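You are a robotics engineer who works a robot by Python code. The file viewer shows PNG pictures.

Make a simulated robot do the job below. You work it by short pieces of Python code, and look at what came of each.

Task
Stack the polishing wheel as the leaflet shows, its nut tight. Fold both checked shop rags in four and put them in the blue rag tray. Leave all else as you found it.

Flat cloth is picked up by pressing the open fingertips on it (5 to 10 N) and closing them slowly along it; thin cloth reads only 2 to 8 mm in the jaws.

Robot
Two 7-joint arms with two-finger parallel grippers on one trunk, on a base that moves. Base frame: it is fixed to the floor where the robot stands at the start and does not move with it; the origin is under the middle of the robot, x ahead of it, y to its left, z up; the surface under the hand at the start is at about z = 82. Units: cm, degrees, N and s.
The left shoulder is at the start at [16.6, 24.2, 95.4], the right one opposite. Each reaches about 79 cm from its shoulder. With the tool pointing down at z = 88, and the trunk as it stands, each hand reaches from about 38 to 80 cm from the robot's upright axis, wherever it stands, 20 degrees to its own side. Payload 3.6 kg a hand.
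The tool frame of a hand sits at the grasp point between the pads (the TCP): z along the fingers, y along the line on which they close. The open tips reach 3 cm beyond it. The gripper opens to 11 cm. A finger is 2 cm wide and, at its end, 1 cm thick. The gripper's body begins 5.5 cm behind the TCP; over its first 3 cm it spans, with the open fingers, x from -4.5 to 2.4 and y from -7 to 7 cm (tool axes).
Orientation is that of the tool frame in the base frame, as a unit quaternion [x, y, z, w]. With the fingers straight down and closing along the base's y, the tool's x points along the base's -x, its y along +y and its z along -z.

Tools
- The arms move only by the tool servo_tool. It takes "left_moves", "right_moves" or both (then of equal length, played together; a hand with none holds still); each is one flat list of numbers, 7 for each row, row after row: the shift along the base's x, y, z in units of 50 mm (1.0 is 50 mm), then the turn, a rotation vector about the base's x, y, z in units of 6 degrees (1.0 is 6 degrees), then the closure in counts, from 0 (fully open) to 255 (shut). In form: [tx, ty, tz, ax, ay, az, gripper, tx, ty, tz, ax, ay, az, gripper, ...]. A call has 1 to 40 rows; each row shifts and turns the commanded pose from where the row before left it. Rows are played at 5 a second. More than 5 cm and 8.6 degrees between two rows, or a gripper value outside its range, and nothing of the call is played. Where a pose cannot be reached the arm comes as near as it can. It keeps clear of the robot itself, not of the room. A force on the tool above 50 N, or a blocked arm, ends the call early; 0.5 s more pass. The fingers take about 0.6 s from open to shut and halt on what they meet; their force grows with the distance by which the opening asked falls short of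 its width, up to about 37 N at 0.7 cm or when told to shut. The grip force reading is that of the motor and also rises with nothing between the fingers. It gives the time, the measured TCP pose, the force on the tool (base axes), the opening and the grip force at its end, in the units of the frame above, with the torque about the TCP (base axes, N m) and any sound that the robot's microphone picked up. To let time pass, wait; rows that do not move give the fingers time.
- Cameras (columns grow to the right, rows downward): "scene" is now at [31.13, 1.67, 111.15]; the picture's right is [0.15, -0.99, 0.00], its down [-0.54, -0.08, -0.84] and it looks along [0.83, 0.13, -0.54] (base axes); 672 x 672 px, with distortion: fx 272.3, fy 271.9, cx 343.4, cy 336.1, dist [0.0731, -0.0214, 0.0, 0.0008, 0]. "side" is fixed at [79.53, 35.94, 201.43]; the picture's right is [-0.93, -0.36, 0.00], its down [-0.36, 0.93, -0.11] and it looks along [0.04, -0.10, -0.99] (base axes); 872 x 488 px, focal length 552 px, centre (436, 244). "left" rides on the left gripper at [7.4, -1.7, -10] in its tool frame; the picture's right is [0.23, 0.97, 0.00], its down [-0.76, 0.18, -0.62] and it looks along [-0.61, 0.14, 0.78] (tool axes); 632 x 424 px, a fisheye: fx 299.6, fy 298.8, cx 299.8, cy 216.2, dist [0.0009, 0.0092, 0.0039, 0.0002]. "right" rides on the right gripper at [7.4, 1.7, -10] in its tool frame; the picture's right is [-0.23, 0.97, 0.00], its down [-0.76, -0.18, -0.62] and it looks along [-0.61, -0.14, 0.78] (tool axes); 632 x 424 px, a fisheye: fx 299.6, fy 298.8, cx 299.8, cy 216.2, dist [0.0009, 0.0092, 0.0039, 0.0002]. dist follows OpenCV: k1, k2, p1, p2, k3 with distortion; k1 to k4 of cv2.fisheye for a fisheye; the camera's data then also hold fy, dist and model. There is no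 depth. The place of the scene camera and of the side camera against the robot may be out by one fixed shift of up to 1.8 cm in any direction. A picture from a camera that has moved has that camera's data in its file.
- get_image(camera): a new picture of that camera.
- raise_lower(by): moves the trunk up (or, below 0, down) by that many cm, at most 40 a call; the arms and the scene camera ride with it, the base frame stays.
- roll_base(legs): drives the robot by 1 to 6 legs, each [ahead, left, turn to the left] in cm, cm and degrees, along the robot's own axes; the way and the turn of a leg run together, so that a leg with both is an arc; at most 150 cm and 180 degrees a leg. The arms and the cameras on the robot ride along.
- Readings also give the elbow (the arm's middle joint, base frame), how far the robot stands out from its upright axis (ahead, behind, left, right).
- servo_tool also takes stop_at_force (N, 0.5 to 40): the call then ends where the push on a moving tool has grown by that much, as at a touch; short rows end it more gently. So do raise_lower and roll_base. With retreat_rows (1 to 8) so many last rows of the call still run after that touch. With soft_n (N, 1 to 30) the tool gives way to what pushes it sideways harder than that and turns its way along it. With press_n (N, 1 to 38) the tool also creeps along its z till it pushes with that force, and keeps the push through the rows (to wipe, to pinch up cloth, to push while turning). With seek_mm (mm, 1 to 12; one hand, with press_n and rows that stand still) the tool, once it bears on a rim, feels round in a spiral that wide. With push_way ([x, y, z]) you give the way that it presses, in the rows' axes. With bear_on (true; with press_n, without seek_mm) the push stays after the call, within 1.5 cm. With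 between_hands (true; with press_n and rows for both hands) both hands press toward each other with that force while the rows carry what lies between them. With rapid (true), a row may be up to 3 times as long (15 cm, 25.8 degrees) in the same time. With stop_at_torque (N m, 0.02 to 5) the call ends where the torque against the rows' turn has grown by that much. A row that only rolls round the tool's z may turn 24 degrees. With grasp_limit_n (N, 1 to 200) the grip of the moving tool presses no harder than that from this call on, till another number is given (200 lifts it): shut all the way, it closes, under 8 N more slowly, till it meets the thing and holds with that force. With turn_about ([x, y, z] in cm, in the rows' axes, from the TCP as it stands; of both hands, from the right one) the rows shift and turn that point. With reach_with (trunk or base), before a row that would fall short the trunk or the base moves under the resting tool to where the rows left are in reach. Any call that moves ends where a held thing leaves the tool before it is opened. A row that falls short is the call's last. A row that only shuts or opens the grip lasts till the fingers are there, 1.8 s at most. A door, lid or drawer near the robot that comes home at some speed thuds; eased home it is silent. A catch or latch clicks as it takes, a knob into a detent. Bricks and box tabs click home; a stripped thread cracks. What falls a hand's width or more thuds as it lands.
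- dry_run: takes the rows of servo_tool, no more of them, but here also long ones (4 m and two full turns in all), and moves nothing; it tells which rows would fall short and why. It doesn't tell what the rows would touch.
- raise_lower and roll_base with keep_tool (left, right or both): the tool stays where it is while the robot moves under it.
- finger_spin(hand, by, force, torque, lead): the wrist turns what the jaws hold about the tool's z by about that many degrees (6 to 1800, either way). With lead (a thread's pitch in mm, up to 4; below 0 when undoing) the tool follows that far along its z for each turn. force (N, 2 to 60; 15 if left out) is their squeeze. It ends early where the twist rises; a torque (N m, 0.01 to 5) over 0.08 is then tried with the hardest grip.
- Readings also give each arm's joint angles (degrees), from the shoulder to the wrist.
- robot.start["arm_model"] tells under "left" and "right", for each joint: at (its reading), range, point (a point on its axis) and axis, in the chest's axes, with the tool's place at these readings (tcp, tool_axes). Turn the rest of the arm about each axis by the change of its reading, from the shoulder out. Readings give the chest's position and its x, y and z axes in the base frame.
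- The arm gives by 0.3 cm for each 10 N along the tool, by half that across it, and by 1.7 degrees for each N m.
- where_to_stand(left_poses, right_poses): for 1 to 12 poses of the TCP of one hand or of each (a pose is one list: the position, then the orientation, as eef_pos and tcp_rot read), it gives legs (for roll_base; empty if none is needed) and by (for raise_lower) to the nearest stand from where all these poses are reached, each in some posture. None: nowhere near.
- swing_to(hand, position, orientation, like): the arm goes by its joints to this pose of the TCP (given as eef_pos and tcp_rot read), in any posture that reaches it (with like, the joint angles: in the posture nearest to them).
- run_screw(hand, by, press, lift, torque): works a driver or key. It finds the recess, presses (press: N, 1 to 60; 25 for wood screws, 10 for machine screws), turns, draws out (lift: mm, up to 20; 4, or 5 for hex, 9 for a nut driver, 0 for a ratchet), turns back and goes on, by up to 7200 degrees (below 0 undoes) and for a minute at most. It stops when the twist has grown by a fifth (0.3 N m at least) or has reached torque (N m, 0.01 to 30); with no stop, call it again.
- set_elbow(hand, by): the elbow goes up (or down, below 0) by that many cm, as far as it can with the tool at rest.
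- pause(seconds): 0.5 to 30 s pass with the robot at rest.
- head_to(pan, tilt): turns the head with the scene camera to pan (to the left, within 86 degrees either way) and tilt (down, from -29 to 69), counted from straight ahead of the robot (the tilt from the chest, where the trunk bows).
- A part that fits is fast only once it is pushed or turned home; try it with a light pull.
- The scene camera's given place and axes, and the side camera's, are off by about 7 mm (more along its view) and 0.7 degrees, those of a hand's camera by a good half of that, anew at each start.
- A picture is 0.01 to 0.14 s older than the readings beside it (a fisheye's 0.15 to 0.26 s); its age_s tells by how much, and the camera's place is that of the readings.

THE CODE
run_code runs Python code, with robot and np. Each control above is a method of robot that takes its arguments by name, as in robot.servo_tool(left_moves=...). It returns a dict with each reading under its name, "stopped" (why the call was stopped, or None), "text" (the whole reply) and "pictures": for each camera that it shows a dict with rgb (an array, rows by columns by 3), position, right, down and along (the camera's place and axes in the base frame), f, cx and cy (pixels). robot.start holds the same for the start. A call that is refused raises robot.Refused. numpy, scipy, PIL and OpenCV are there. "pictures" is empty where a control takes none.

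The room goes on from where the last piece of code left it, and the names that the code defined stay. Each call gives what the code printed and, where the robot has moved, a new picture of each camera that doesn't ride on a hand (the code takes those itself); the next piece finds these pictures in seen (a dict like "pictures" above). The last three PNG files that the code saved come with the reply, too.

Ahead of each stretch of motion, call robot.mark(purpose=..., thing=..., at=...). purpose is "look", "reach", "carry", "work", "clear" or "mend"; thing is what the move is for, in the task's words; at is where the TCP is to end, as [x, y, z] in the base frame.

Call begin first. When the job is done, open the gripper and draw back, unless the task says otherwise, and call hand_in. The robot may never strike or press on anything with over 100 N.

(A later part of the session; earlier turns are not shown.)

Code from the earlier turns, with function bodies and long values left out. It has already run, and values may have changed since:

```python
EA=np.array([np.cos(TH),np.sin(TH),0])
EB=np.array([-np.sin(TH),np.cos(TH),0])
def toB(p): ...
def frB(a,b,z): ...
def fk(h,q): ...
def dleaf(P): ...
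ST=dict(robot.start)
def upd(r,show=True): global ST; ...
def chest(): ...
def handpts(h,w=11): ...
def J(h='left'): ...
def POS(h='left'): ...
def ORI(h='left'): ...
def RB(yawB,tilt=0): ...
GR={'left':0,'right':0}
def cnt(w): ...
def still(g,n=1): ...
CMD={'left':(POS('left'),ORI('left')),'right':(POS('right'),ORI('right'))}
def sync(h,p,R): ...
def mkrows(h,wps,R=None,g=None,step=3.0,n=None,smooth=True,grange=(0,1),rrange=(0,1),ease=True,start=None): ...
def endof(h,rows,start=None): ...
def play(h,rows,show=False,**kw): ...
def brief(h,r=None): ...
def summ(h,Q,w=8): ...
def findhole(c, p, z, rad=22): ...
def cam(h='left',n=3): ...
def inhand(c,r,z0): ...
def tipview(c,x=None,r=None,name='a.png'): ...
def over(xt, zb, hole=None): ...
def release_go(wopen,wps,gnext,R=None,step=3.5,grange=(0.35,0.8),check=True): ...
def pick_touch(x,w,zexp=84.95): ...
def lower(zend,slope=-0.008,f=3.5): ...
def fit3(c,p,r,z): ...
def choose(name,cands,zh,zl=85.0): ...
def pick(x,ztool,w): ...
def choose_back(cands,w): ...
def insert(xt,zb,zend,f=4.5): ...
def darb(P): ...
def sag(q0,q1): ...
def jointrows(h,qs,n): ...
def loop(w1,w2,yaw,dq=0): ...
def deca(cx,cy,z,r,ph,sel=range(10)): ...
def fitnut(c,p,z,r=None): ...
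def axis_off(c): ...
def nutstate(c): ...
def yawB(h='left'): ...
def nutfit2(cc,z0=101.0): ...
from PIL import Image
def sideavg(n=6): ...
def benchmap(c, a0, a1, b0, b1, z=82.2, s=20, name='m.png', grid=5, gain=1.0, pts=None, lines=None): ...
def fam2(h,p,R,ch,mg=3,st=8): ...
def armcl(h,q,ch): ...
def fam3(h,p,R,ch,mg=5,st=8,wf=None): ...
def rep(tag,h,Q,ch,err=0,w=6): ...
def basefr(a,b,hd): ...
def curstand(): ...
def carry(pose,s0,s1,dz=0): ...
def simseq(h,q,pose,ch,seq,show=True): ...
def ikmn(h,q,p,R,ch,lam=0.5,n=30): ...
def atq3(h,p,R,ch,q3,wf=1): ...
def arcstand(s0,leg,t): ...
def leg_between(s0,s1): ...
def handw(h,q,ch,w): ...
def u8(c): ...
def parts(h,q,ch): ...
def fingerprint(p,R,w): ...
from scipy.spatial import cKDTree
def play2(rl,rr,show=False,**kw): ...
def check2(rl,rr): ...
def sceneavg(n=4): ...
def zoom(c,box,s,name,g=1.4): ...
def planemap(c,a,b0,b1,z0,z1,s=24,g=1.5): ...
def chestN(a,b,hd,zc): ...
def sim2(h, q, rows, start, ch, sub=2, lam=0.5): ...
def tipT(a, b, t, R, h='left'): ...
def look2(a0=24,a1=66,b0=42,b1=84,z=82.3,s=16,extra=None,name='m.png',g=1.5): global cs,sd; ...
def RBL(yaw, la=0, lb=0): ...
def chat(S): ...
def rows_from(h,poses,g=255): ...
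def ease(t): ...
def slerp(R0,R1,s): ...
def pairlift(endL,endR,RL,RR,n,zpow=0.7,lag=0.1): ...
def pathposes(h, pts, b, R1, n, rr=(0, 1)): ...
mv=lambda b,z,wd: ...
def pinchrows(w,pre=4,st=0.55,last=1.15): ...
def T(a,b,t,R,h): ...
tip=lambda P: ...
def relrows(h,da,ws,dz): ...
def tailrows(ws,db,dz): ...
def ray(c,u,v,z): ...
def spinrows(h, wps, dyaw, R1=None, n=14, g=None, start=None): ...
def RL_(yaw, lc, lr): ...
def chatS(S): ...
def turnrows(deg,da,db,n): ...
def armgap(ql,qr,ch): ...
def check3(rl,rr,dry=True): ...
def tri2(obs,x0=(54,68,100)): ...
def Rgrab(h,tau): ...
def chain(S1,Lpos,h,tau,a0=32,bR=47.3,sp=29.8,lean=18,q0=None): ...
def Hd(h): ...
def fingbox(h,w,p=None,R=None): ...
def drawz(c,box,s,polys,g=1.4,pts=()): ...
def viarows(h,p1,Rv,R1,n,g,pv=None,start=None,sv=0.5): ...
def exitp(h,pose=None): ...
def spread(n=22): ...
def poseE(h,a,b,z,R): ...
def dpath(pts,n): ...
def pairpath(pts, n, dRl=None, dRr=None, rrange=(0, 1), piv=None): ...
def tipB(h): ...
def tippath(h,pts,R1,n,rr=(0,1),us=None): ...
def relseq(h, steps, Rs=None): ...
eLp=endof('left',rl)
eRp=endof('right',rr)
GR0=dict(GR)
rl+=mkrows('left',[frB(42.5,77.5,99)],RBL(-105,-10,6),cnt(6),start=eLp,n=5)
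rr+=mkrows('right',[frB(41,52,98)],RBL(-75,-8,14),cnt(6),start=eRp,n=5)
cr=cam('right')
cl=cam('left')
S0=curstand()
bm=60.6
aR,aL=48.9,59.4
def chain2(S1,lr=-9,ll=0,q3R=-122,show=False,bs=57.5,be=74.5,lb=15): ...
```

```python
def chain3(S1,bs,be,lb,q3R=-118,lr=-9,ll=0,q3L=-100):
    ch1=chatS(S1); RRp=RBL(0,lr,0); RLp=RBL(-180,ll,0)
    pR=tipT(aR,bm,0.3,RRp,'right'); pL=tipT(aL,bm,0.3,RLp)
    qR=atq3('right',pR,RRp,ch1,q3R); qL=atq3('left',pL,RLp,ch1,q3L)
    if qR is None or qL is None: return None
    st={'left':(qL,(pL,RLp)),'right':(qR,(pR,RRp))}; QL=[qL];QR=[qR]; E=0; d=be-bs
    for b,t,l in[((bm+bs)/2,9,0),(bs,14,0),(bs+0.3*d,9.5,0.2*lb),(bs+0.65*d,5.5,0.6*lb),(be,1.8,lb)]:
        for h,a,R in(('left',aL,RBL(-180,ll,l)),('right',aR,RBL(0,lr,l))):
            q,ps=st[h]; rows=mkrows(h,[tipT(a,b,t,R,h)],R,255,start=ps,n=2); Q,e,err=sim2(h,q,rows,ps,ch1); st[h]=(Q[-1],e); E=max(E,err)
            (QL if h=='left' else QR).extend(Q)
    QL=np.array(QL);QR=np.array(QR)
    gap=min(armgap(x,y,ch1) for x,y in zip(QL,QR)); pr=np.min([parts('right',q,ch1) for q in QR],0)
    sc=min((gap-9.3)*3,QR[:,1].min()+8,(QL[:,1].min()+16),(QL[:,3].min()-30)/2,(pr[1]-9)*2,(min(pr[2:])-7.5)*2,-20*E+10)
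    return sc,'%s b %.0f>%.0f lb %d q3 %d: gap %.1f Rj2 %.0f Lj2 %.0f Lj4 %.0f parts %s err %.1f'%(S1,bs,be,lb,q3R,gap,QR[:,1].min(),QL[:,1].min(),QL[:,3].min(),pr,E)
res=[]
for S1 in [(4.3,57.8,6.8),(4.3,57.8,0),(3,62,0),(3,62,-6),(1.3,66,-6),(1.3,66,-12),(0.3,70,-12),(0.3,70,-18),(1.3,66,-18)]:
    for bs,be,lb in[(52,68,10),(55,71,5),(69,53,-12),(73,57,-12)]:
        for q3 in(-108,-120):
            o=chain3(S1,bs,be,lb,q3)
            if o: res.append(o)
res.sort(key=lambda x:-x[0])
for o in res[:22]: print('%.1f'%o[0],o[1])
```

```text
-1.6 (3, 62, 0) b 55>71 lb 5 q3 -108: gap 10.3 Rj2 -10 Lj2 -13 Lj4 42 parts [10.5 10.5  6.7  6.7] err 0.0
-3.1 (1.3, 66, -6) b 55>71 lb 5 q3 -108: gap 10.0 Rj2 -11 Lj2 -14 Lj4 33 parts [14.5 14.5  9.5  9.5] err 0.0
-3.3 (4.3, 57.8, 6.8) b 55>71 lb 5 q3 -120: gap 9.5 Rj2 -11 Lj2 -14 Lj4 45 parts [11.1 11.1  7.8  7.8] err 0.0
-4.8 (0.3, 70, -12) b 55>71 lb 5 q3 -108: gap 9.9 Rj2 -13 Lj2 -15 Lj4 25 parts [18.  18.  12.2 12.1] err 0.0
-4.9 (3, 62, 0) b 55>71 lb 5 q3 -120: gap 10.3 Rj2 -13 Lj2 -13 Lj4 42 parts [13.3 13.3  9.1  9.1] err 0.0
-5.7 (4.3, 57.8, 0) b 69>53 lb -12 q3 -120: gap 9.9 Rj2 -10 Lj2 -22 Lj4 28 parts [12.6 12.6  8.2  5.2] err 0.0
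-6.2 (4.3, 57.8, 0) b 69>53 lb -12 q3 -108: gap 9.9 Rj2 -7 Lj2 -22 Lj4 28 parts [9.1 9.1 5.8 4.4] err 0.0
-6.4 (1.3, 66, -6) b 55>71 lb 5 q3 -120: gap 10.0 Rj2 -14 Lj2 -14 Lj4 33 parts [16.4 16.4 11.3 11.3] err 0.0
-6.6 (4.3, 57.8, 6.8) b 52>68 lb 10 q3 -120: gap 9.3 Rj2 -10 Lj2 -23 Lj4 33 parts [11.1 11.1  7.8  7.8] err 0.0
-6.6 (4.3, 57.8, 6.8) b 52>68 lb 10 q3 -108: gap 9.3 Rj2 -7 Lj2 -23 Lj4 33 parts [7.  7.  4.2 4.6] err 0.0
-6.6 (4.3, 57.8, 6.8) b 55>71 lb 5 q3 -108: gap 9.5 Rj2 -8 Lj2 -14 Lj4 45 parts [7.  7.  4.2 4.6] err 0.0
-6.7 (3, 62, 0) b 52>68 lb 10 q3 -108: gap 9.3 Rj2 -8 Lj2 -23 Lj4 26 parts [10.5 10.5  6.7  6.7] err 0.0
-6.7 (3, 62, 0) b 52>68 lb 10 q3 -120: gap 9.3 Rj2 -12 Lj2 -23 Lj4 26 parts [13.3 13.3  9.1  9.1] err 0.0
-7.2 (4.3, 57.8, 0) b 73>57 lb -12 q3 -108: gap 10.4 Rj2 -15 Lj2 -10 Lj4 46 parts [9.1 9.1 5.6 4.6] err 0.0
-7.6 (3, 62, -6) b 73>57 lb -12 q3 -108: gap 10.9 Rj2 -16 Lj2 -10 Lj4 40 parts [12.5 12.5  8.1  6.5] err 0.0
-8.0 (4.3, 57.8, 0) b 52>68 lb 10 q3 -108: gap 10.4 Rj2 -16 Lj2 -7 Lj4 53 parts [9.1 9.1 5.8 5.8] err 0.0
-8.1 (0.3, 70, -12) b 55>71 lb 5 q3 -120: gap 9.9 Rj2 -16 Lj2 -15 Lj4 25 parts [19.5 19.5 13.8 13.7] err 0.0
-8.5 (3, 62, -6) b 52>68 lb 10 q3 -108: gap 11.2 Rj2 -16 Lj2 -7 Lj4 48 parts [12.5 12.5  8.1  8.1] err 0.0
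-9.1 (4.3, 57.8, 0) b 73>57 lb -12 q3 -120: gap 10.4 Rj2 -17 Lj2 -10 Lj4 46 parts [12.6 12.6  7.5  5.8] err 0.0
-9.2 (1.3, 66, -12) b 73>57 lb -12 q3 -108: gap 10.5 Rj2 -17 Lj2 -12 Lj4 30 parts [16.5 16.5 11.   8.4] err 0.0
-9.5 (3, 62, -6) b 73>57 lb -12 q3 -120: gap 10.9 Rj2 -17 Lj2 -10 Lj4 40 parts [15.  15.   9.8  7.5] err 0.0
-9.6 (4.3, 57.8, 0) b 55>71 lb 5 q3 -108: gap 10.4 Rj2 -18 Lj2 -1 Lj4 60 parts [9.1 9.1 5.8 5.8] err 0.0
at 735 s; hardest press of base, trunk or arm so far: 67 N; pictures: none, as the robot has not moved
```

```python
print({k:v for k,v in ST.items() if 'stands' in k})
for S1 in [(2.2,64,-2),(1.3,66,-4),(0.7,68,-7),(0.3,70,-10)]:
    for q3 in(-100,-110):
        print(chain3(S1,55.5,70.5,4,q3))
    ch1=chatS(S1)
    for b,t in[(60.6,0.3),(70.5,1.8)]:
        RRp=RBL(0,-9,0); pR=tipT(aR,b,t,RRp,'right')
        print('   b',b,[(q3,)+tuple(parts('right',q,ch1)[1:3].tolist())+(int(q[1]),) for q3 in(-60,-75,-90,-105) for q in [atq3('right',pR,RRp,ch1,q3)] if q is not None])
    for p in[(53.3,63,85),(61,91.5,96),(61,91.5,86)]:
        q=atq3('left',frB(*p),RB(-180),ch1,-100); print('   L',p,None if q is None else (q.round(),toB(ch1[1]@fk('left',q)[2][3]+ch1[0]).round()))
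```

```text
{'stands out': [53.0, 31.0, 51.0, 36.0]}
(np.float64(-1.1999999999999993), '(2.2, 64, -2) b 56>70 lb 4 q3 -100: gap 10.1 Rj2 -6 Lj2 -14 Lj4 37 parts [11.2 11.2  6.9  6.9] err 0.0')
(np.float64(0.5537363902213279), '(2.2, 64, -2) b 56>70 lb 4 q3 -110: gap 10.1 Rj2 -7 Lj2 -14 Lj4 37 parts [12.4 12.4  8.   8. ] err 0.0')
   b 60.6 [(-90, 10.4, 6.3, 15), (-105, 11.7, 7.4, 14)]
   b 70.5 [(-60, 12.6, 12.6, -8), (-90, 10.6, 10.6, -1), (-105, 12.5, 12.4, -3)]
   L (53.3, 63, 85) (array([  88.,    8., -100.,   74., -124.,   91.,   43.]), array([ 41.,  88., 111.]))
   L (61, 91.5, 96) (array([ 102.,   42., -100.,   76., -116.,  100.,    5.]), array([ 36., 106., 118.]))
   L (61, 91.5, 86) (array([  91.,   39., -100.,   71., -117.,   87.,    8.]), array([ 36., 104., 113.]))
(np.float64(-2.636537154261802), '(1.3, 66, -4) b 56>70 lb 4 q3 -100: gap 9.3 Rj2 -5 Lj2 -19 Lj4 26 parts [13.  13.   8.2  8.2] err 0.0')
(np.float64(-2.636537154261802), '(1.3, 66, -4) b 56>70 lb 4 q3 -110: gap 9.3 Rj2 -7 Lj2 -19 Lj4 26 parts [14.1 14.1  9.2  9.2] err 0.0')
   b 60.6 [(-90, 12.2, 7.6, 16), (-105, 13.5, 8.7, 14)]
   b 70.5 [(-60, 14.0, 14.0, -7), (-90, 12.2, 12.0, -1), (-105, 14.0, 13.7, -2)]
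   L (53.3, 63, 85) (array([  88.,    6., -100.,   71., -123.,   91.,   43.]), array([ 41.,  88., 111.]))
   L (61, 91.5, 96) (array([ 102.,   42., -100.,   76., -116.,  100.,    7.]), array([ 36., 107., 118.]))
   L (61, 91.5, 86) (array([  91.,   39., -100.,   71., -117.,   87.,   10.]), array([ 37., 105., 113.]))
(np.float64(-5.676673433235093), '(0.7, 68, -7) b 56>70 lb 4 q3 -100: gap 8.9 Rj2 -6 Lj2 -21 Lj4 19 parts [14.9 14.9  9.6  9.6] err 0.0')
(np.float64(-5.676673433235093), '(0.7, 68, -7) b 56>70 lb 4 q3 -110: gap 8.9 Rj2 -8 Lj2 -21 Lj4 19 parts [15.9 15.9 10.6 10.6] err 0.0')
   b 60.6 [(-90, 14.1, 9.0, 14), (-105, 15.4, 10.0, 13)]
   b 70.5 [(-60, 15.6, 15.6, -8), (-90, 13.9, 13.6, -2), (-105, 15.7, 15.2, -3)]
   L (53.3, 63, 85) (array([  88.,    7., -100.,   70., -123.,   90.,   44.]), array([ 41.,  88., 111.]))
   L (61, 91.5, 96) (array([ 102.,   44., -100.,   78., -117.,  100.,   10.]), array([ 37., 108., 118.]))
   L (61, 91.5, 86) (array([  90.,   42., -100.,   73., -117.,   87.,   13.]), array([ 38., 107., 113.]))
(np.float64(-9.249783590500037), '(0.3, 70, -10) b 56>70 lb 4 q3 -100: gap 8.5 Rj2 -7 Lj2 -22 Lj4 12 parts [16.6 16.6 10.9 10.9] err 0.1')
(np.float64(-9.249783590500037), '(0.3, 70, -10) b 56>70 lb 4 q3 -110: gap 8.5 Rj2 -9 Lj2 -22 Lj4 12 parts [17.6 17.6 11.9 11.9] err 0.1')
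   b 60.6 [(-90, 15.8, 10.4, 13), (-105, 17.1, 11.4, 12)]
   b 70.5 [(-90, 15.6, 15.1, -3), (-105, 17.3, 16.5, -4)]
   L (53.3, 63, 85) (array([  88.,    8., -100.,   69., -122.,   90.,   46.]), array([ 42.,  89., 111.]))
   L (61, 91.5, 96) (array([ 102.,   47., -100.,   81., -117.,  100.,   13.]), array([ 38., 109., 118.]))
   L (61, 91.5, 86) (array([  90.,   44., -100.,   76., -117.,   87.,   17.]), array([ 39., 108., 113.]))
at 735 s; hardest press of base, trunk or arm so far: 67 N; pictures: none, as the robot has not moved
```

```python
def chain4(S1,bs,be,lb,da,q3R=-118,lr=-9,ll=0,q3L=-100,v=False):
    ch1=chatS(S1); RRp=RBL(0,lr,0); RLp=RBL(-180,ll,0)
    pR=tipT(aR,bm,0.3,RRp,'right'); pL=tipT(aL,bm,0.3,RLp)
    qR=atq3('right',pR,RRp,ch1,q3R); qL=atq3('left',pL,RLp,ch1,q3L)
    if qR is None or qL is None: return None
    st={'left':(qL,(pL,RLp)),'right':(qR,(pR,RRp))}; QL=[qL];QR=[qR]; E=0; d=be-bs
    for b,t,l,x in[(bm,9,0,0),(bs,14,0,da),(bs+0.3*d,9.5,0.2*lb,da),(bs+0.65*d,5.5,0.6*lb,da),(be,1.8,lb,da)]:
        for h,a,R in(('left',aL,RBL(-180,ll,l)),('right',aR,RBL(0,lr,l))):
            q,ps=st[h]; rows=mkrows(h,[tipT(a+x,b,t,R,h)],R,255,start=ps,n=2); Q,e,err=sim2(h,q,rows,ps,ch1); st[h]=(Q[-1],e); E=max(E,err)
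            (QL if h=='left' else QR).extend(Q)
    QL=np.array(QL);QR=np.array(QR)
    gaps=[armgap(x,y,ch1) for x,y in zip(QL,QR)]; gap=min(gaps); pr=np.min([parts('right',q,ch1) for q in QR],0)
    sc=min((gap-9.3)*3,QR[:,1].min()+8,(QL[:,1].min()+16),(QL[:,3].min()-30)/2,(pr[1]-9)*2,(min(pr[2:])-7.5)*2,-20*E+10)
    return sc,'%s b %.0f>%.0f lb %d da %d q3 %d: gap %.1f(%.1f) Rj2 %.0f Lj2 %.0f Lj4 %.0f parts %s err %.1f'%(S1,bs,be,lb,da,q3R,gap,gaps[0],QR[:,1].min(),QL[:,1].min(),QL[:,3].min(),pr,E)
res=[]
for S1 in [(3,62,0),(2.2,64,-3),(1.3,66,-6),(0.7,68,-9),(0.3,70,-13),(2.2,64,-6),(1.3,66,-9)]:
    for bs,be,lb in[(53,68,4),(55.5,70.5,4),(51,66,6)]:
        for da in(-4,-8):
            o=chain4(S1,bs,be,lb,da,-112)
            if o: res.append(o)
res.sort(key=lambda x:-x[0])
for o in res[:16]: print('%.1f'%o[0],o[1])
```

```text
4.9 (0.3, 70, -13) b 51>66 lb 6 da -8 q3 -112: gap 11.2(11.2) Rj2 -3 Lj2 -8 Lj4 45 parts [18.8 18.8 12.9 12.8] err 0.0
4.4 (0.7, 68, -9) b 51>66 lb 6 da -8 q3 -112: gap 10.8(10.8) Rj2 -2 Lj2 -10 Lj4 43 parts [16.8 16.8 11.3 11.3] err 0.0
4.3 (0.7, 68, -9) b 53>68 lb 4 da -8 q3 -112: gap 10.8(10.8) Rj2 -4 Lj2 -6 Lj4 43 parts [16.8 16.8 11.3 11.3] err 0.0
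4.1 (1.3, 66, -6) b 53>68 lb 4 da -8 q3 -112: gap 10.7(10.7) Rj2 -4 Lj2 -6 Lj4 45 parts [15. 15. 10. 10.] err 0.0
4.1 (1.3, 66, -6) b 51>66 lb 6 da -8 q3 -112: gap 10.7(10.7) Rj2 -2 Lj2 -11 Lj4 45 parts [15. 15. 10. 10.] err 0.0
3.9 (1.3, 66, -6) b 53>68 lb 4 da -4 q3 -112: gap 10.7(10.7) Rj2 -4 Lj2 -11 Lj4 45 parts [15. 15. 10. 10.] err 0.0
3.4 (0.7, 68, -9) b 53>68 lb 4 da -4 q3 -112: gap 10.8(10.8) Rj2 -5 Lj2 -11 Lj4 43 parts [16.8 16.8 11.3 11.3] err 0.0
3.1 (0.3, 70, -13) b 53>68 lb 4 da -8 q3 -112: gap 11.2(11.2) Rj2 -5 Lj2 -4 Lj4 45 parts [18.8 18.8 12.9 12.8] err 0.0
2.7 (1.3, 66, -9) b 51>66 lb 6 da -8 q3 -112: gap 11.3(11.3) Rj2 -5 Lj2 -5 Lj4 52 parts [16.  16.  10.7 10.7] err 0.0
2.6 (2.2, 64, -6) b 51>66 lb 6 da -8 q3 -112: gap 11.3(11.3) Rj2 -5 Lj2 -5 Lj4 55 parts [14.  14.   9.2  9.2] err 0.0
2.3 (2.2, 64, -6) b 51>66 lb 6 da -4 q3 -112: gap 11.3(11.3) Rj2 -6 Lj2 -9 Lj4 52 parts [14.  14.   9.2  9.2] err 0.0
2.0 (2.2, 64, -3) b 53>68 lb 4 da -4 q3 -112: gap 10.7(10.7) Rj2 -4 Lj2 -10 Lj4 47 parts [13.  13.   8.5  8.5] err 0.0
2.0 (2.2, 64, -3) b 53>68 lb 4 da -8 q3 -112: gap 10.7(10.7) Rj2 -4 Lj2 -6 Lj4 47 parts [13.  13.   8.5  8.5] err 0.0
2.0 (2.2, 64, -3) b 51>66 lb 6 da -8 q3 -112: gap 10.7(10.7) Rj2 -2 Lj2 -10 Lj4 47 parts [13.  13.   8.5  8.5] err 0.0
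1.9 (1.3, 66, -9) b 51>66 lb 6 da -4 q3 -112: gap 11.3(11.3) Rj2 -6 Lj2 -10 Lj4 48 parts [16.  16.  10.7 10.7] err 0.0
1.6 (0.3, 70, -13) b 53>68 lb 4 da -4 q3 -112: gap 11.2(11.2) Rj2 -6 Lj2 -8 Lj4 45 parts [18.8 18.8 12.9 12.8] err 0.0
at 735 s; hardest press of base, trunk or arm so far: 67 N; pictures: none, as the robot has not moved
```

```python
S2=(0.2,69.0,-11.0)
print(chain4(S2,52,67,5,-8,-112))
rl=mkrows('left',[frB(46.5,79,98)],RBL(-110,-12,5),cnt(6.5),n=7)
rr=mkrows('right',[frB(45,56,98)],RBL(-58,-12,12),cnt(6.5),n=7)
check3(rl,rr)
ch=chest(); qR=sim2('right',J('right'),rr,CMD['right'],ch)[0][-1]; qL=sim2('left',J('left'),rl,CMD['left'],ch)[0][-1]
for s in np.linspace(0,1,5):
    S=np.array(curstand())*(1-s)+np.array(S2)*s; c=chatS(tuple(S))
    print(S.round(1),parts('right',qR,c),'hand %.1f'%dleaf(handw('right',qR,c,6.5)).min(),'L elbow',toB(c[1]@fk('left',qL)[2][3]+c[0]).round())
print(leg_between(curstand(),S2))
cs=sceneavg(2)
th=np.linspace(0,2*np.pi,60); S=curstand()
Image.fromarray(drawz(cs,(150,440,560,672),3,[[frB(S[0]+r_*np.cos(t),S[1]+r_*np.sin(t),z_) for t in np.linspace(-1,1,20)] for r_,z_ in[(27,20),(31,0)]]+[[frB(S2[0]+27*np.cos(t),S2[1]+27*np.sin(t),20) for t in np.linspace(-1,1.5,20)]],g=2,pts=[frB(31,75,0),frB(31,75,20)])).save('s.png')
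```

```text
(np.float64(4.57248054587963), '(0.2, 69.0, -11.0) b 52>67 lb 5 da -8 q3 -112: gap 10.8(10.8) Rj2 -3 Lj2 -7 Lj4 42 parts [18.1 18.1 12.3 12.2] err 0.0')
chk        l q [ 101.   41.  -95.  109. -125.   91.  105.] E [ 26. 104. 118.] mg 18(j5) arm 37.4 hand 34.8 wall 32.6 arb 56.1 err 0.00
chk        r q [ 115.   17. -111.  107. -121.  100.  -58.] E [ 39.  32. 125.] mg 22(j3) arm 9.2 hand 7.0 wall 34.3 arb 31.9 err 0.00
n 7 hand-hand min 7.0 end 7.0 elbow/leaflet min [18.5 18.5 13.7 13.4]
armgap min 20.9 end 20.9 | R j2 min 16 L j2 min 41
dry: every row is in reach
[-1.3 58.3  6.8] [20.3 20.3 16.9 16.8] hand 13.3 L elbow [ 26. 104. 118.]
[-0.9 61.   2.3] [21.3 21.3 17.4 17. ] hand 12.6 L elbow [ 30. 105. 118.]
[-0.6 63.7 -2.1] [22.5 22.5 18.1 17.5] hand 12.1 L elbow [ 34. 105. 118.]
[-0.2 66.3 -6.6] [24.1 24.1 19.  18. ] hand 11.6 L elbow [ 37. 105. 118.]
[  0.2  69.  -11. ] [25.8 25.8 20.2 18.7] hand 11.4 L elbow [ 40. 105. 118.]
[1.1, 10.8, -17.8]
at 735 s; hardest press of base, trunk or arm so far: 67 N; pictures: scene, side, s.png
```

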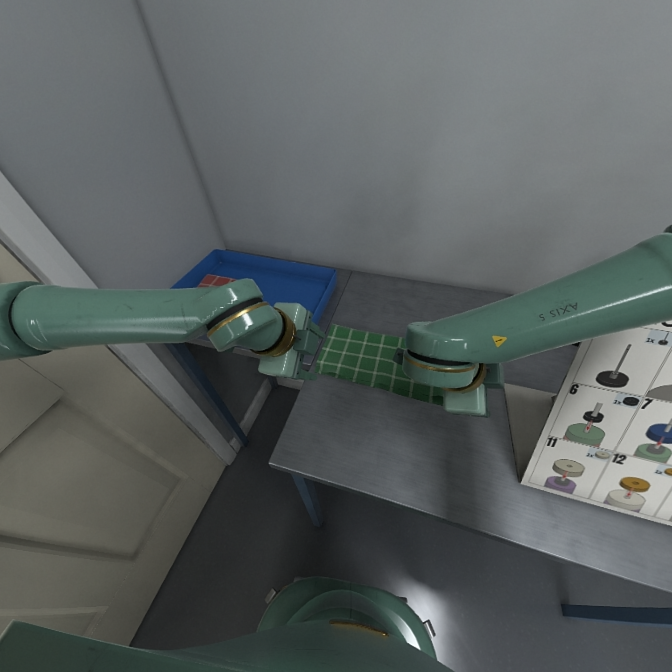

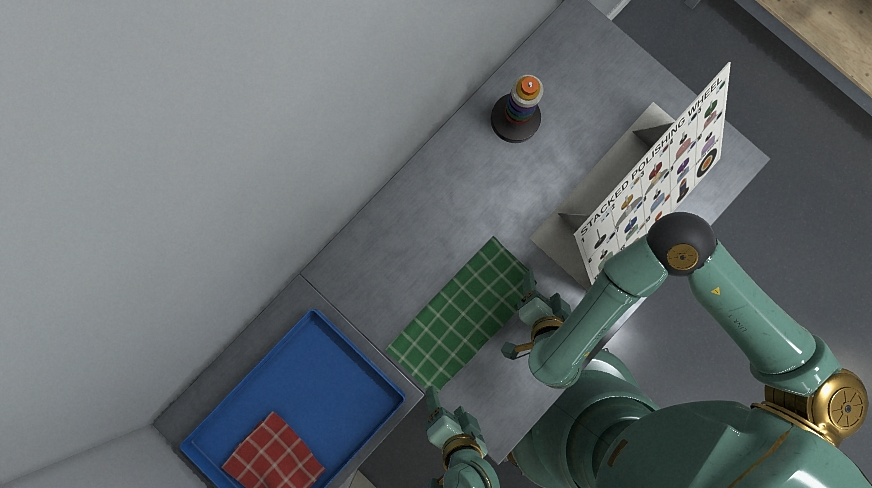

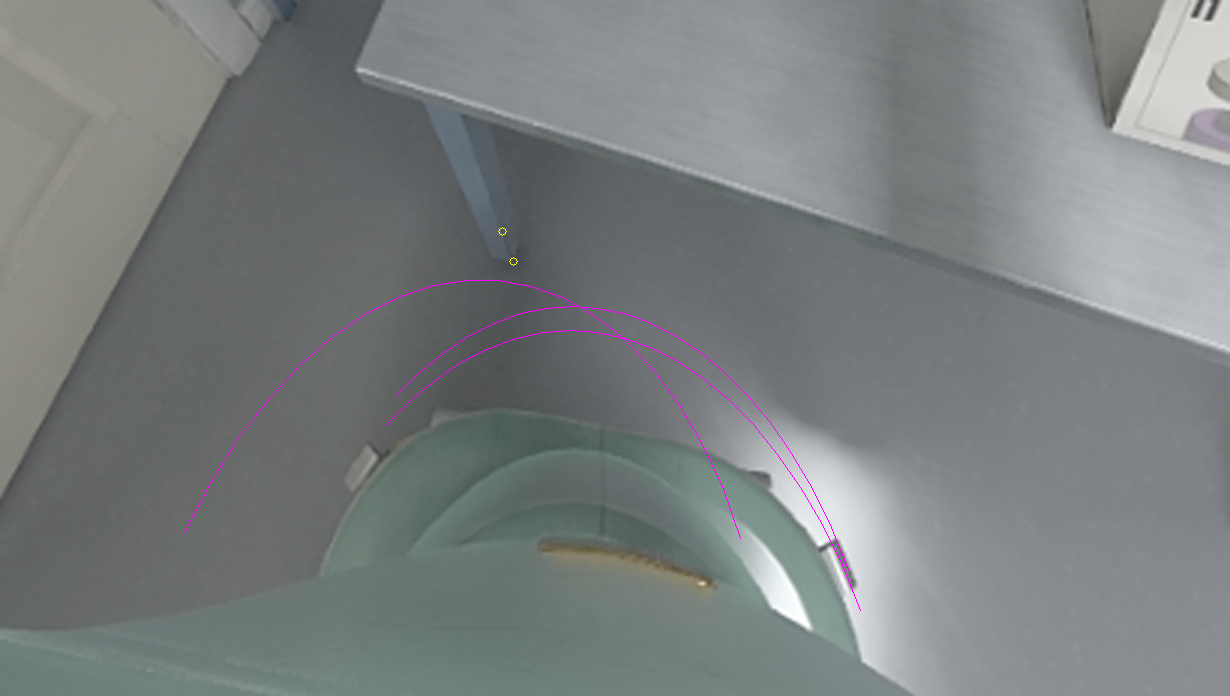

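```python
S2=(1.3,69.0,-10.0); print(chain4(S2,52,67,5,-8,-112))
robot.mark(purpose='reach',thing='green rag, middle of the strip',at=list(frB(aR,bm,85.3)))
r=play2(rl,rr)
leg=leg_between(curstand(),S2); print(leg)
r=upd(robot.roll_base(legs=[leg]),False); print(r['stopped'],curstand())
for h in('left','right'): CMD[h]=(POS(h),ORI(h)); brief(h,r if h=='right' else None)
look2(38,70,40,82,s=18)
```

```text
(np.float64(5.566646211617046), '(1.3, 69.0, -10.0) b 52>67 lb 5 da -8 q3 -112: gap 11.2(11.2) Rj2 -2 Lj2 -8 Lj4 45 parts [16.9 16.9 11.4 11.4] err 0.0')
left t 737.2 B [46.38 79.02 98.12] F [0.3, -0.3, 0.8] M [0.06, 0.06, 0.0] w 6.44 gf 0.1 q [ 102.   41.  -95.  109. -124.   91.  106.] E [ 26. 104. 119.] zc 117.93
right t 737.2 B [44.93 56.   98.03] F [0.7, 0.1, 0.2] M [-0.01, 0.09, -0.02] w 6.62 gf 0.0 q [ 117.   16. -112.  107. -120.   98.  -57.] E [ 39.  33. 126.] zc 117.93
   >> None ['hardest press of base, trunk or arm so far: 67 N', 'stops so far: 2']
[2.3, 10.8, -16.8]
None (np.float64(0.921215267683056), np.float64(68.97079282153126), -10.100000000000001)
left t 738.9 B [53.02 74.61 98.12] F [0.3, -0.5, 0.9] M [0.1, 0.06, 0.01] w 6.44 gf 0.0 q [ 102.   41.  -95.  110. -124.   91.  106.] E [ 41. 105. 119.] zc 117.92
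right t 738.9 B [44.81 52.98 98.07] F [0.7, 0.0, 0.2] M [0.0, 0.09, -0.02] w 6.62 gf 0.0 q [ 117.   16. -112.  107. -120.   98.  -57.] E [ 32.  32. 126.] zc 117.92
   >> None ['hardest press of base, trunk or arm so far: 67 N', 'stops so far: 2']
at 739 s; hardest press of base, trunk or arm so far: 67 N; pictures: scene, side, m.png
```

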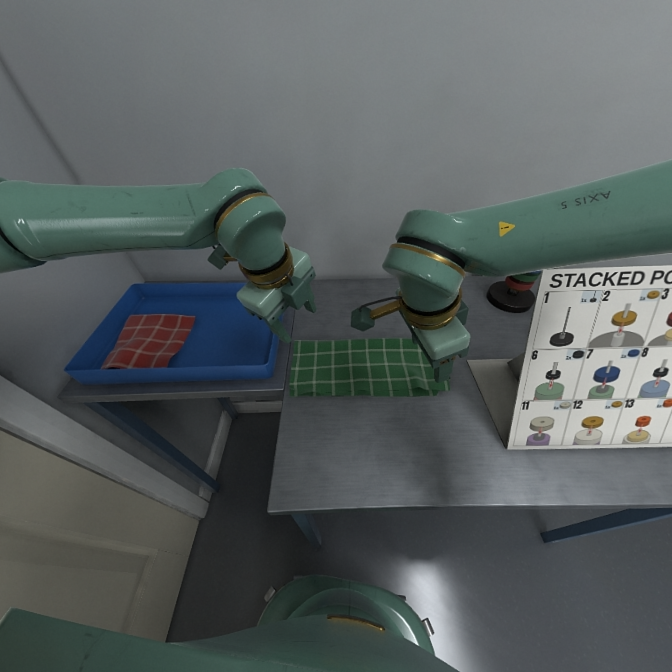

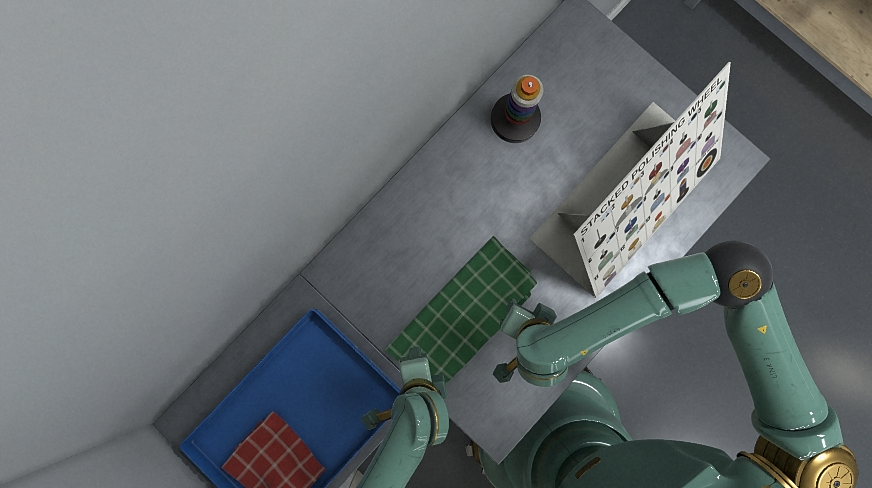

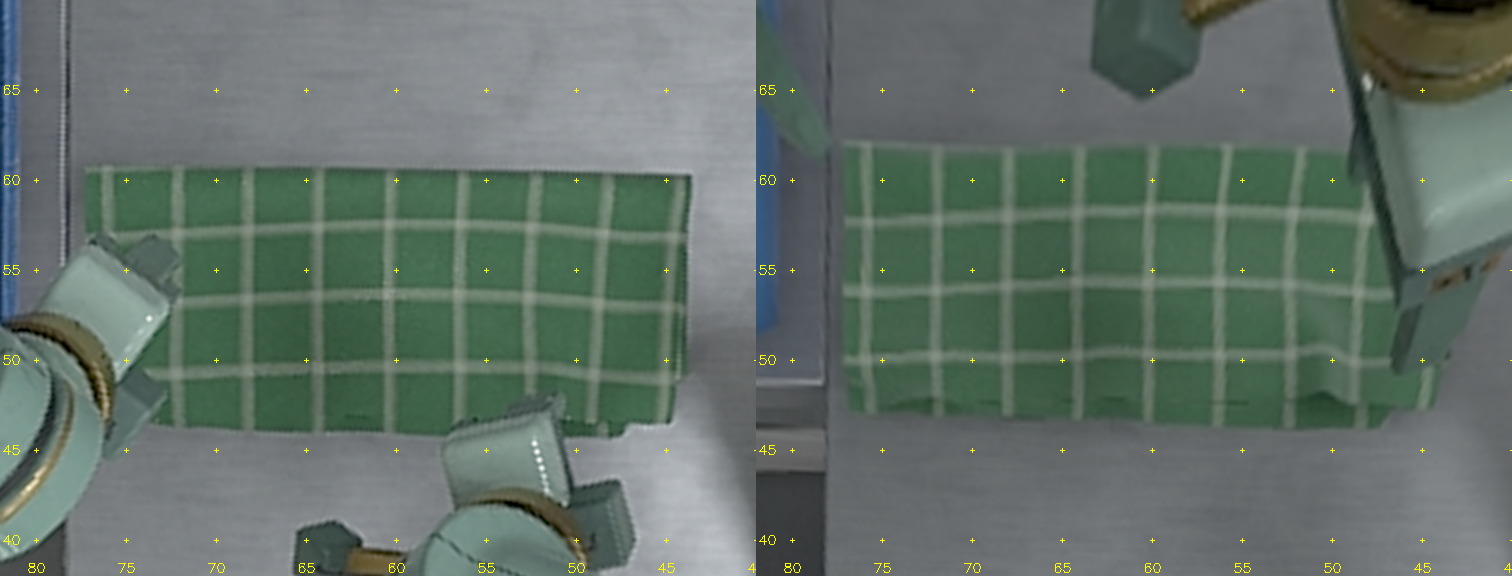

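```python
RRp=RBL(0,-9,0); RLp=RBL(-180,0,0); W2=6.8
pR=tipT(aR,bm,3.2,RRp,'right'); pL=tipT(aL,bm,3.2,RLp)
rl=mkrows('left',[frB(57.5,70,96.5),frB(59.6,63,92),pL],RLp,cnt(W2),n=16,rrange=(0,0.7))
rr=mkrows('right',[frB(45,56.5,96),frB(47,59.8,92),pR],RRp,cnt(W2),n=16,rrange=(0,0.85))
check3(rl,rr)
```

```text
chk        l q [  94.    1. -105.   51. -111.   90.   34.] E [ 43.  83. 114.] mg 24(j2) arm 17.8 hand 18.3 wall 15.6 arb 32.1 err 0.00
chk        r q [ 105.    8. -117.   93. -114.   72. -123.] E [ 35.  37. 120.] mg 30(j3) arm 9.0 hand 11.8 wall 33.3 arb 37.6 err 0.00
n 16 hand-hand min 3.0 end 3.0 elbow/leaflet min [19.1 19.1 13.5 13.4]
armgap min 11.5 end 11.5 | R j2 min 8 L j2 min 1
dry: every row is in reach
at 739 s; hardest press of base, trunk or arm so far: 67 N; pictures: scene, side
```

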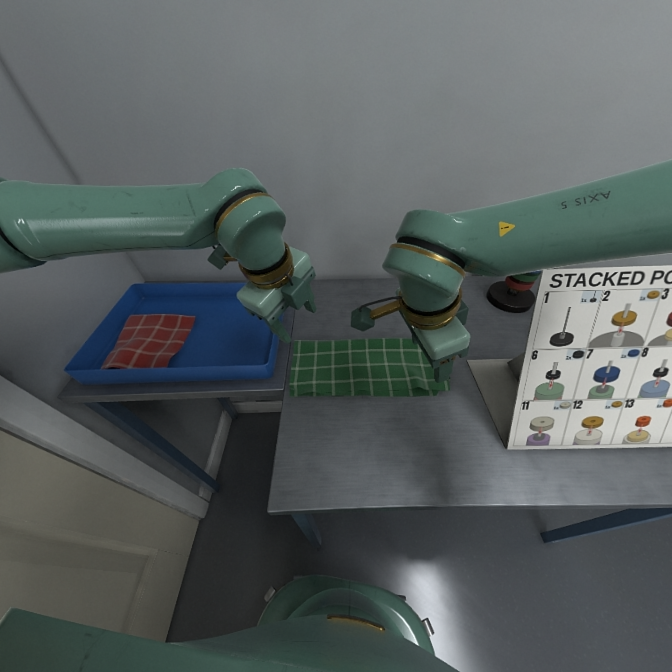

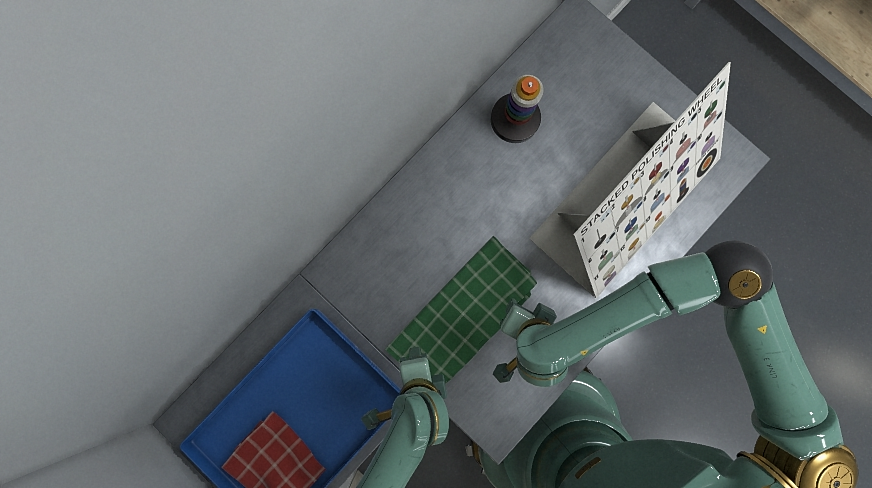

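```python
r=play2(rl+still(cnt(W2),1),rr+still(cnt(W2),1)); print(parts('right',J('right'),chest()))
cl=cam('left'); cr=cam('right')
fL=fingerprint(tipT(aL,bm,0,RLp),RLp,W2); fR=fingerprint(tipT(aR,bm,0,RRp,'right'),RRp,W2)
a=benchmap(u8(cl),44,66,42,80,z=82.3,s=26,name=None,gain=1.5,lines=fL+fR); b=benchmap(u8(cr),41,63,42,80,z=82.65,s=26,name=None,gain=1.5,lines=fL+fR)
Image.fromarray(np.vstack([a,b])).save('m.png')
```

```text
left t 742.4 B [59.39 60.57 88.06] F [0.4, -0.4, 1.0] M [0.06, 0.06, 0.01] w 6.73 gf 0.1 q [  94.    1. -105.   50. -111.   90.   34.] E [ 43.  83. 114.] zc 117.92
right t 742.4 B [48.42 60.57 88.38] F [0.4, 0.0, 0.3] M [-0.01, 0.06, 0.0] w 6.62 gf 0.0 q [ 105.    7. -117.   92. -114.   72. -123.] E [ 35.  37. 120.] zc 117.92
   >> None ['hardest press of base, trunk or arm so far: 67 N', 'stops so far: 2']
[19.2 19.2 13.6 13.5]
at 742 s; hardest press of base, trunk or arm so far: 67 N; pictures: scene, side, m.png
```

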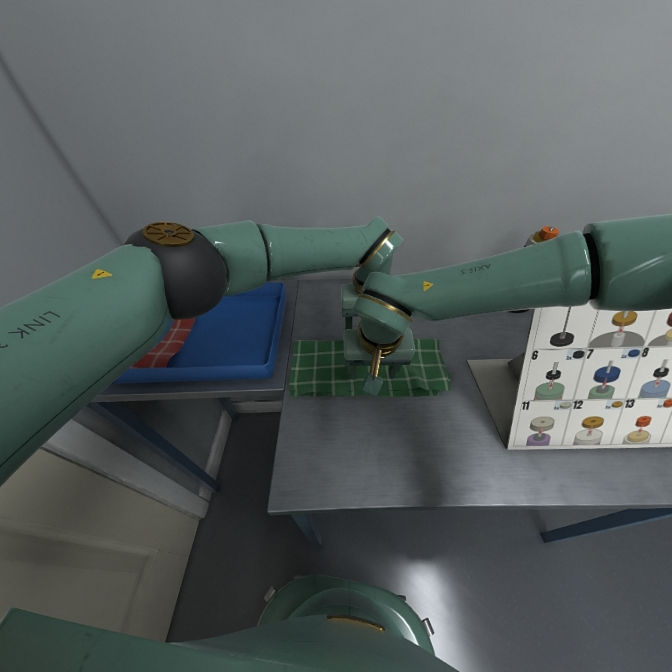

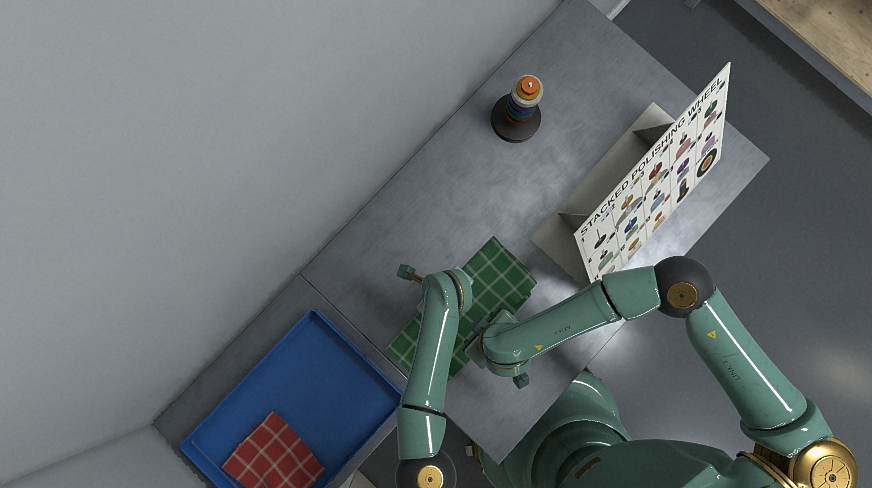

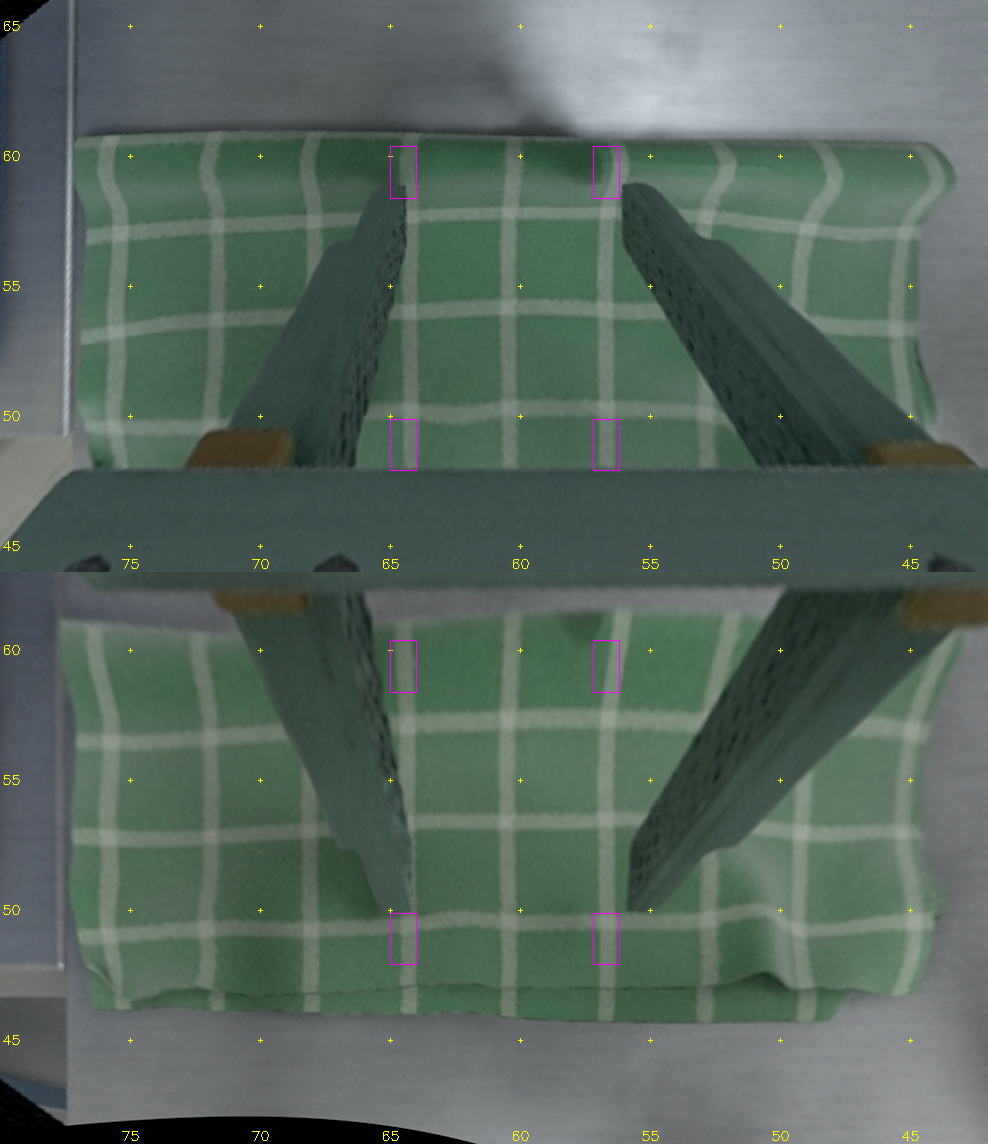

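```python
robot.mark(purpose='reach',thing='green rag, middle of the strip',at=list(tipT(49.0,60.7,0.2,RRp,'right')))
rl=mkrows('left',[tipT(59.35,60.7,0.7,RLp)],RLp,cnt(W2),n=3); rr=mkrows('right',[tipT(48.95,60.7,0.8,RRp,'right')],RRp,cnt(W2),n=3)
r=play2(rl,rr)
pr_=pinchrows(W2,5,0.6,1.3); print(len(pr_),[round(11.02*(1-x[6]/255),1) for x in pr_])
r=play2(pr_,[list(x) for x in pr_],press_n=7)
for h in('left','right'): CMD[h]=(POS(h),ORI(h))
cl=cam('left'); cr=cam('right')
Image.fromarray(np.vstack([zoom(cl,(0,40,632,330),2,None),zoom(cr,(0,40,632,330),2,None)])).save('l.png')
```

```text
left t 743.5 B [59.35 60.7  85.6 ] F [0.2, -0.6, 1.0] M [0.08, 0.05, 0.01] w 6.73 gf 0.1 q [  91.   -0. -105.   48. -111.   87.   34.] E [ 42.  83. 113.] zc 117.92
right t 743.5 B [48.37 60.66 86.  ] F [0.5, 0.0, 0.2] M [0.0, 0.07, 0.0] w 6.62 gf 0.1 q [ 102.    6. -119.   91. -116.   70. -122.] E [ 35.  37. 118.] zc 117.92
   >> None ['hardest press of base, trunk or arm so far: 67 N', 'stops so far: 2']
17 [6.8, 6.8, 6.8, 6.8, 6.8, 6.2, 5.6, 5.0, 4.4, 3.8, 3.2, 2.6, 2.0, 1.4, 0.0, 0.0, 0.0]
left t 753.9 B [59.28 60.65 85.04] F [-0.6, 1.6, 8.6] M [0.11, 0.08, 0.0] w 0.47 gf 36.9 q [  90.   -1. -105.   47. -111.   87.   33.] E [ 42.  83. 112.] zc 117.93
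right t 753.9 B [48.53 60.71 85.53] F [2.0, -1.1, 6.2] M [-0.05, 0.03, -0.02] w 0.65 gf 12.3 q [ 102.    6. -119.   90. -116.   69. -122.] E [ 35.  37. 118.] zc 117.93
   >> None ['hardest press of base, trunk or arm so far: 67 N', 'stops so far: 2']
at 754 s; hardest press of base, trunk or arm so far: 67 N; pictures: scene, side, l.png
```

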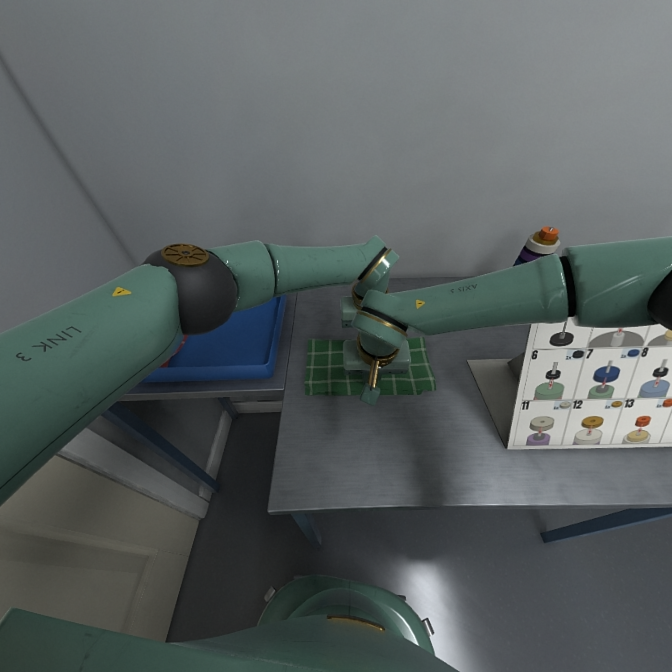

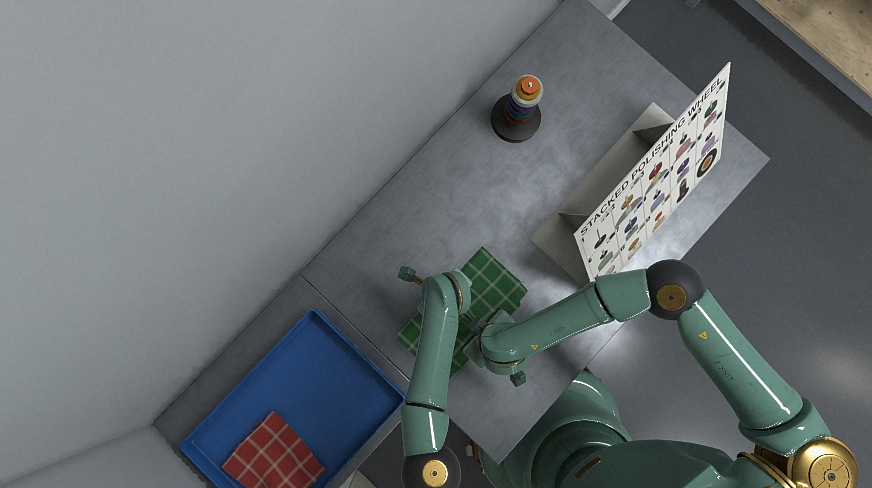

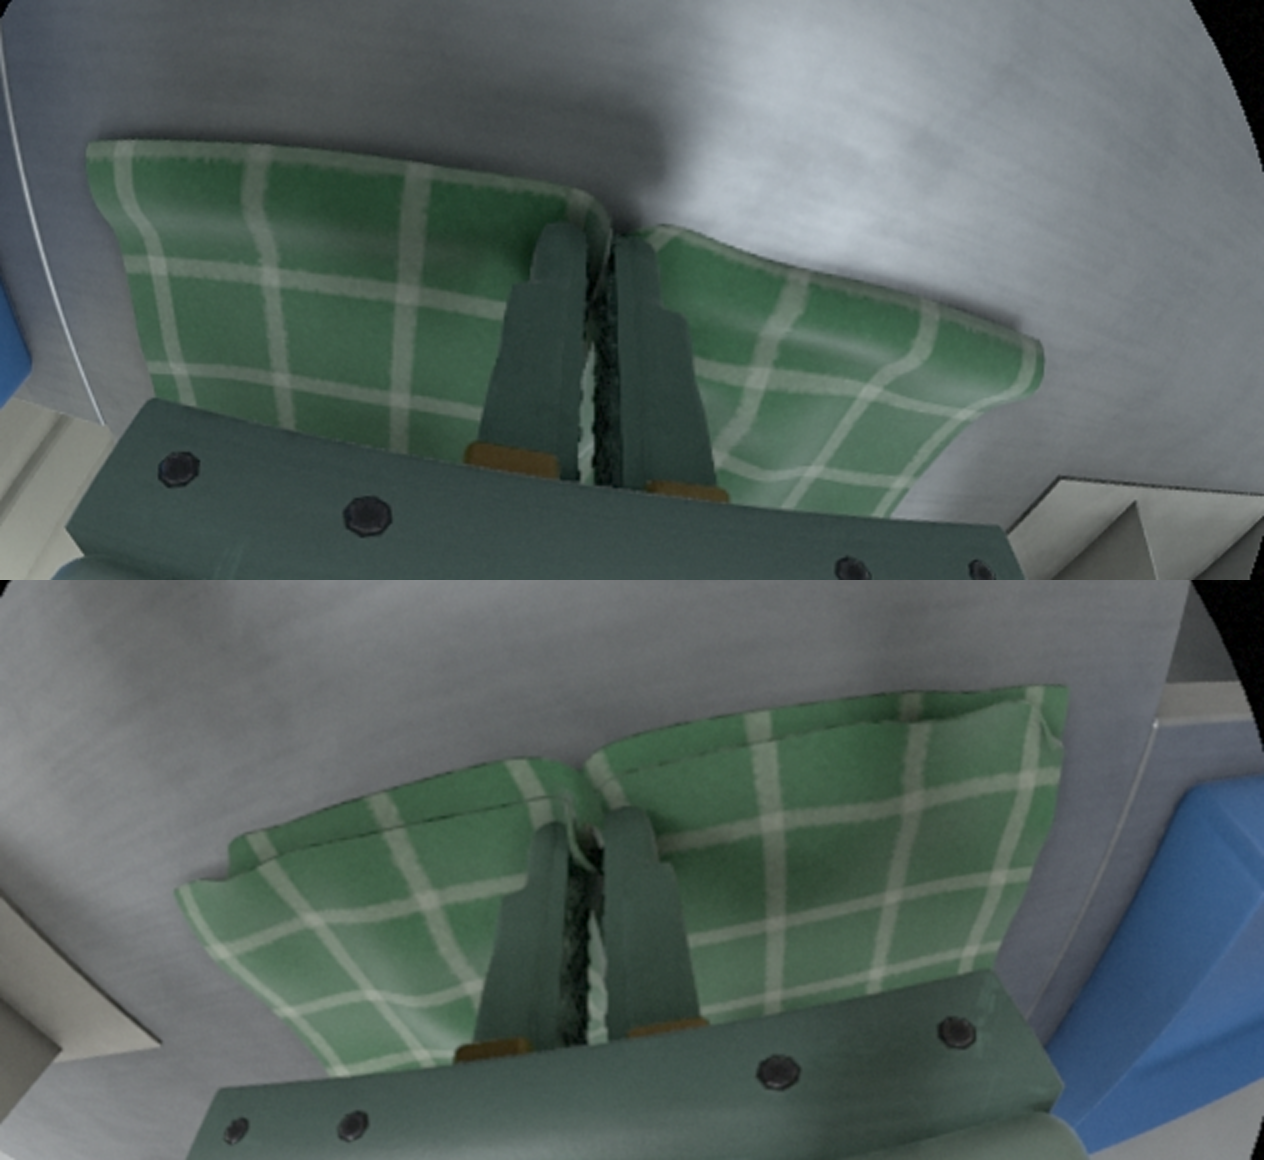

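```python
r=play('right',still(255,4),grasp_limit_n=200)
cl=cam('left'); cr=cam('right')
Image.fromarray(np.hstack([zoom(cl,(250,115,350,285),7,None,g=2),zoom(cr,(245,115,345,285),7,None,g=2)])).save('l.png')
```

```text
right t 754.8 B [48.53 60.71 85.53] F [1.8, -1.1, 7.0] M [-0.07, 0.03, -0.01] w 0.65 gf 12.7 q [ 102.    6. -119.   90. -116.   69. -122.] E [ 35.  37. 118.] zc 117.93
   >> None ['hardest press of base, trunk or arm so far: 67 N', 'stops so far: 2']
at 755 s; hardest press of base, trunk or arm so far: 67 N; pictures: scene, side, l.png
```

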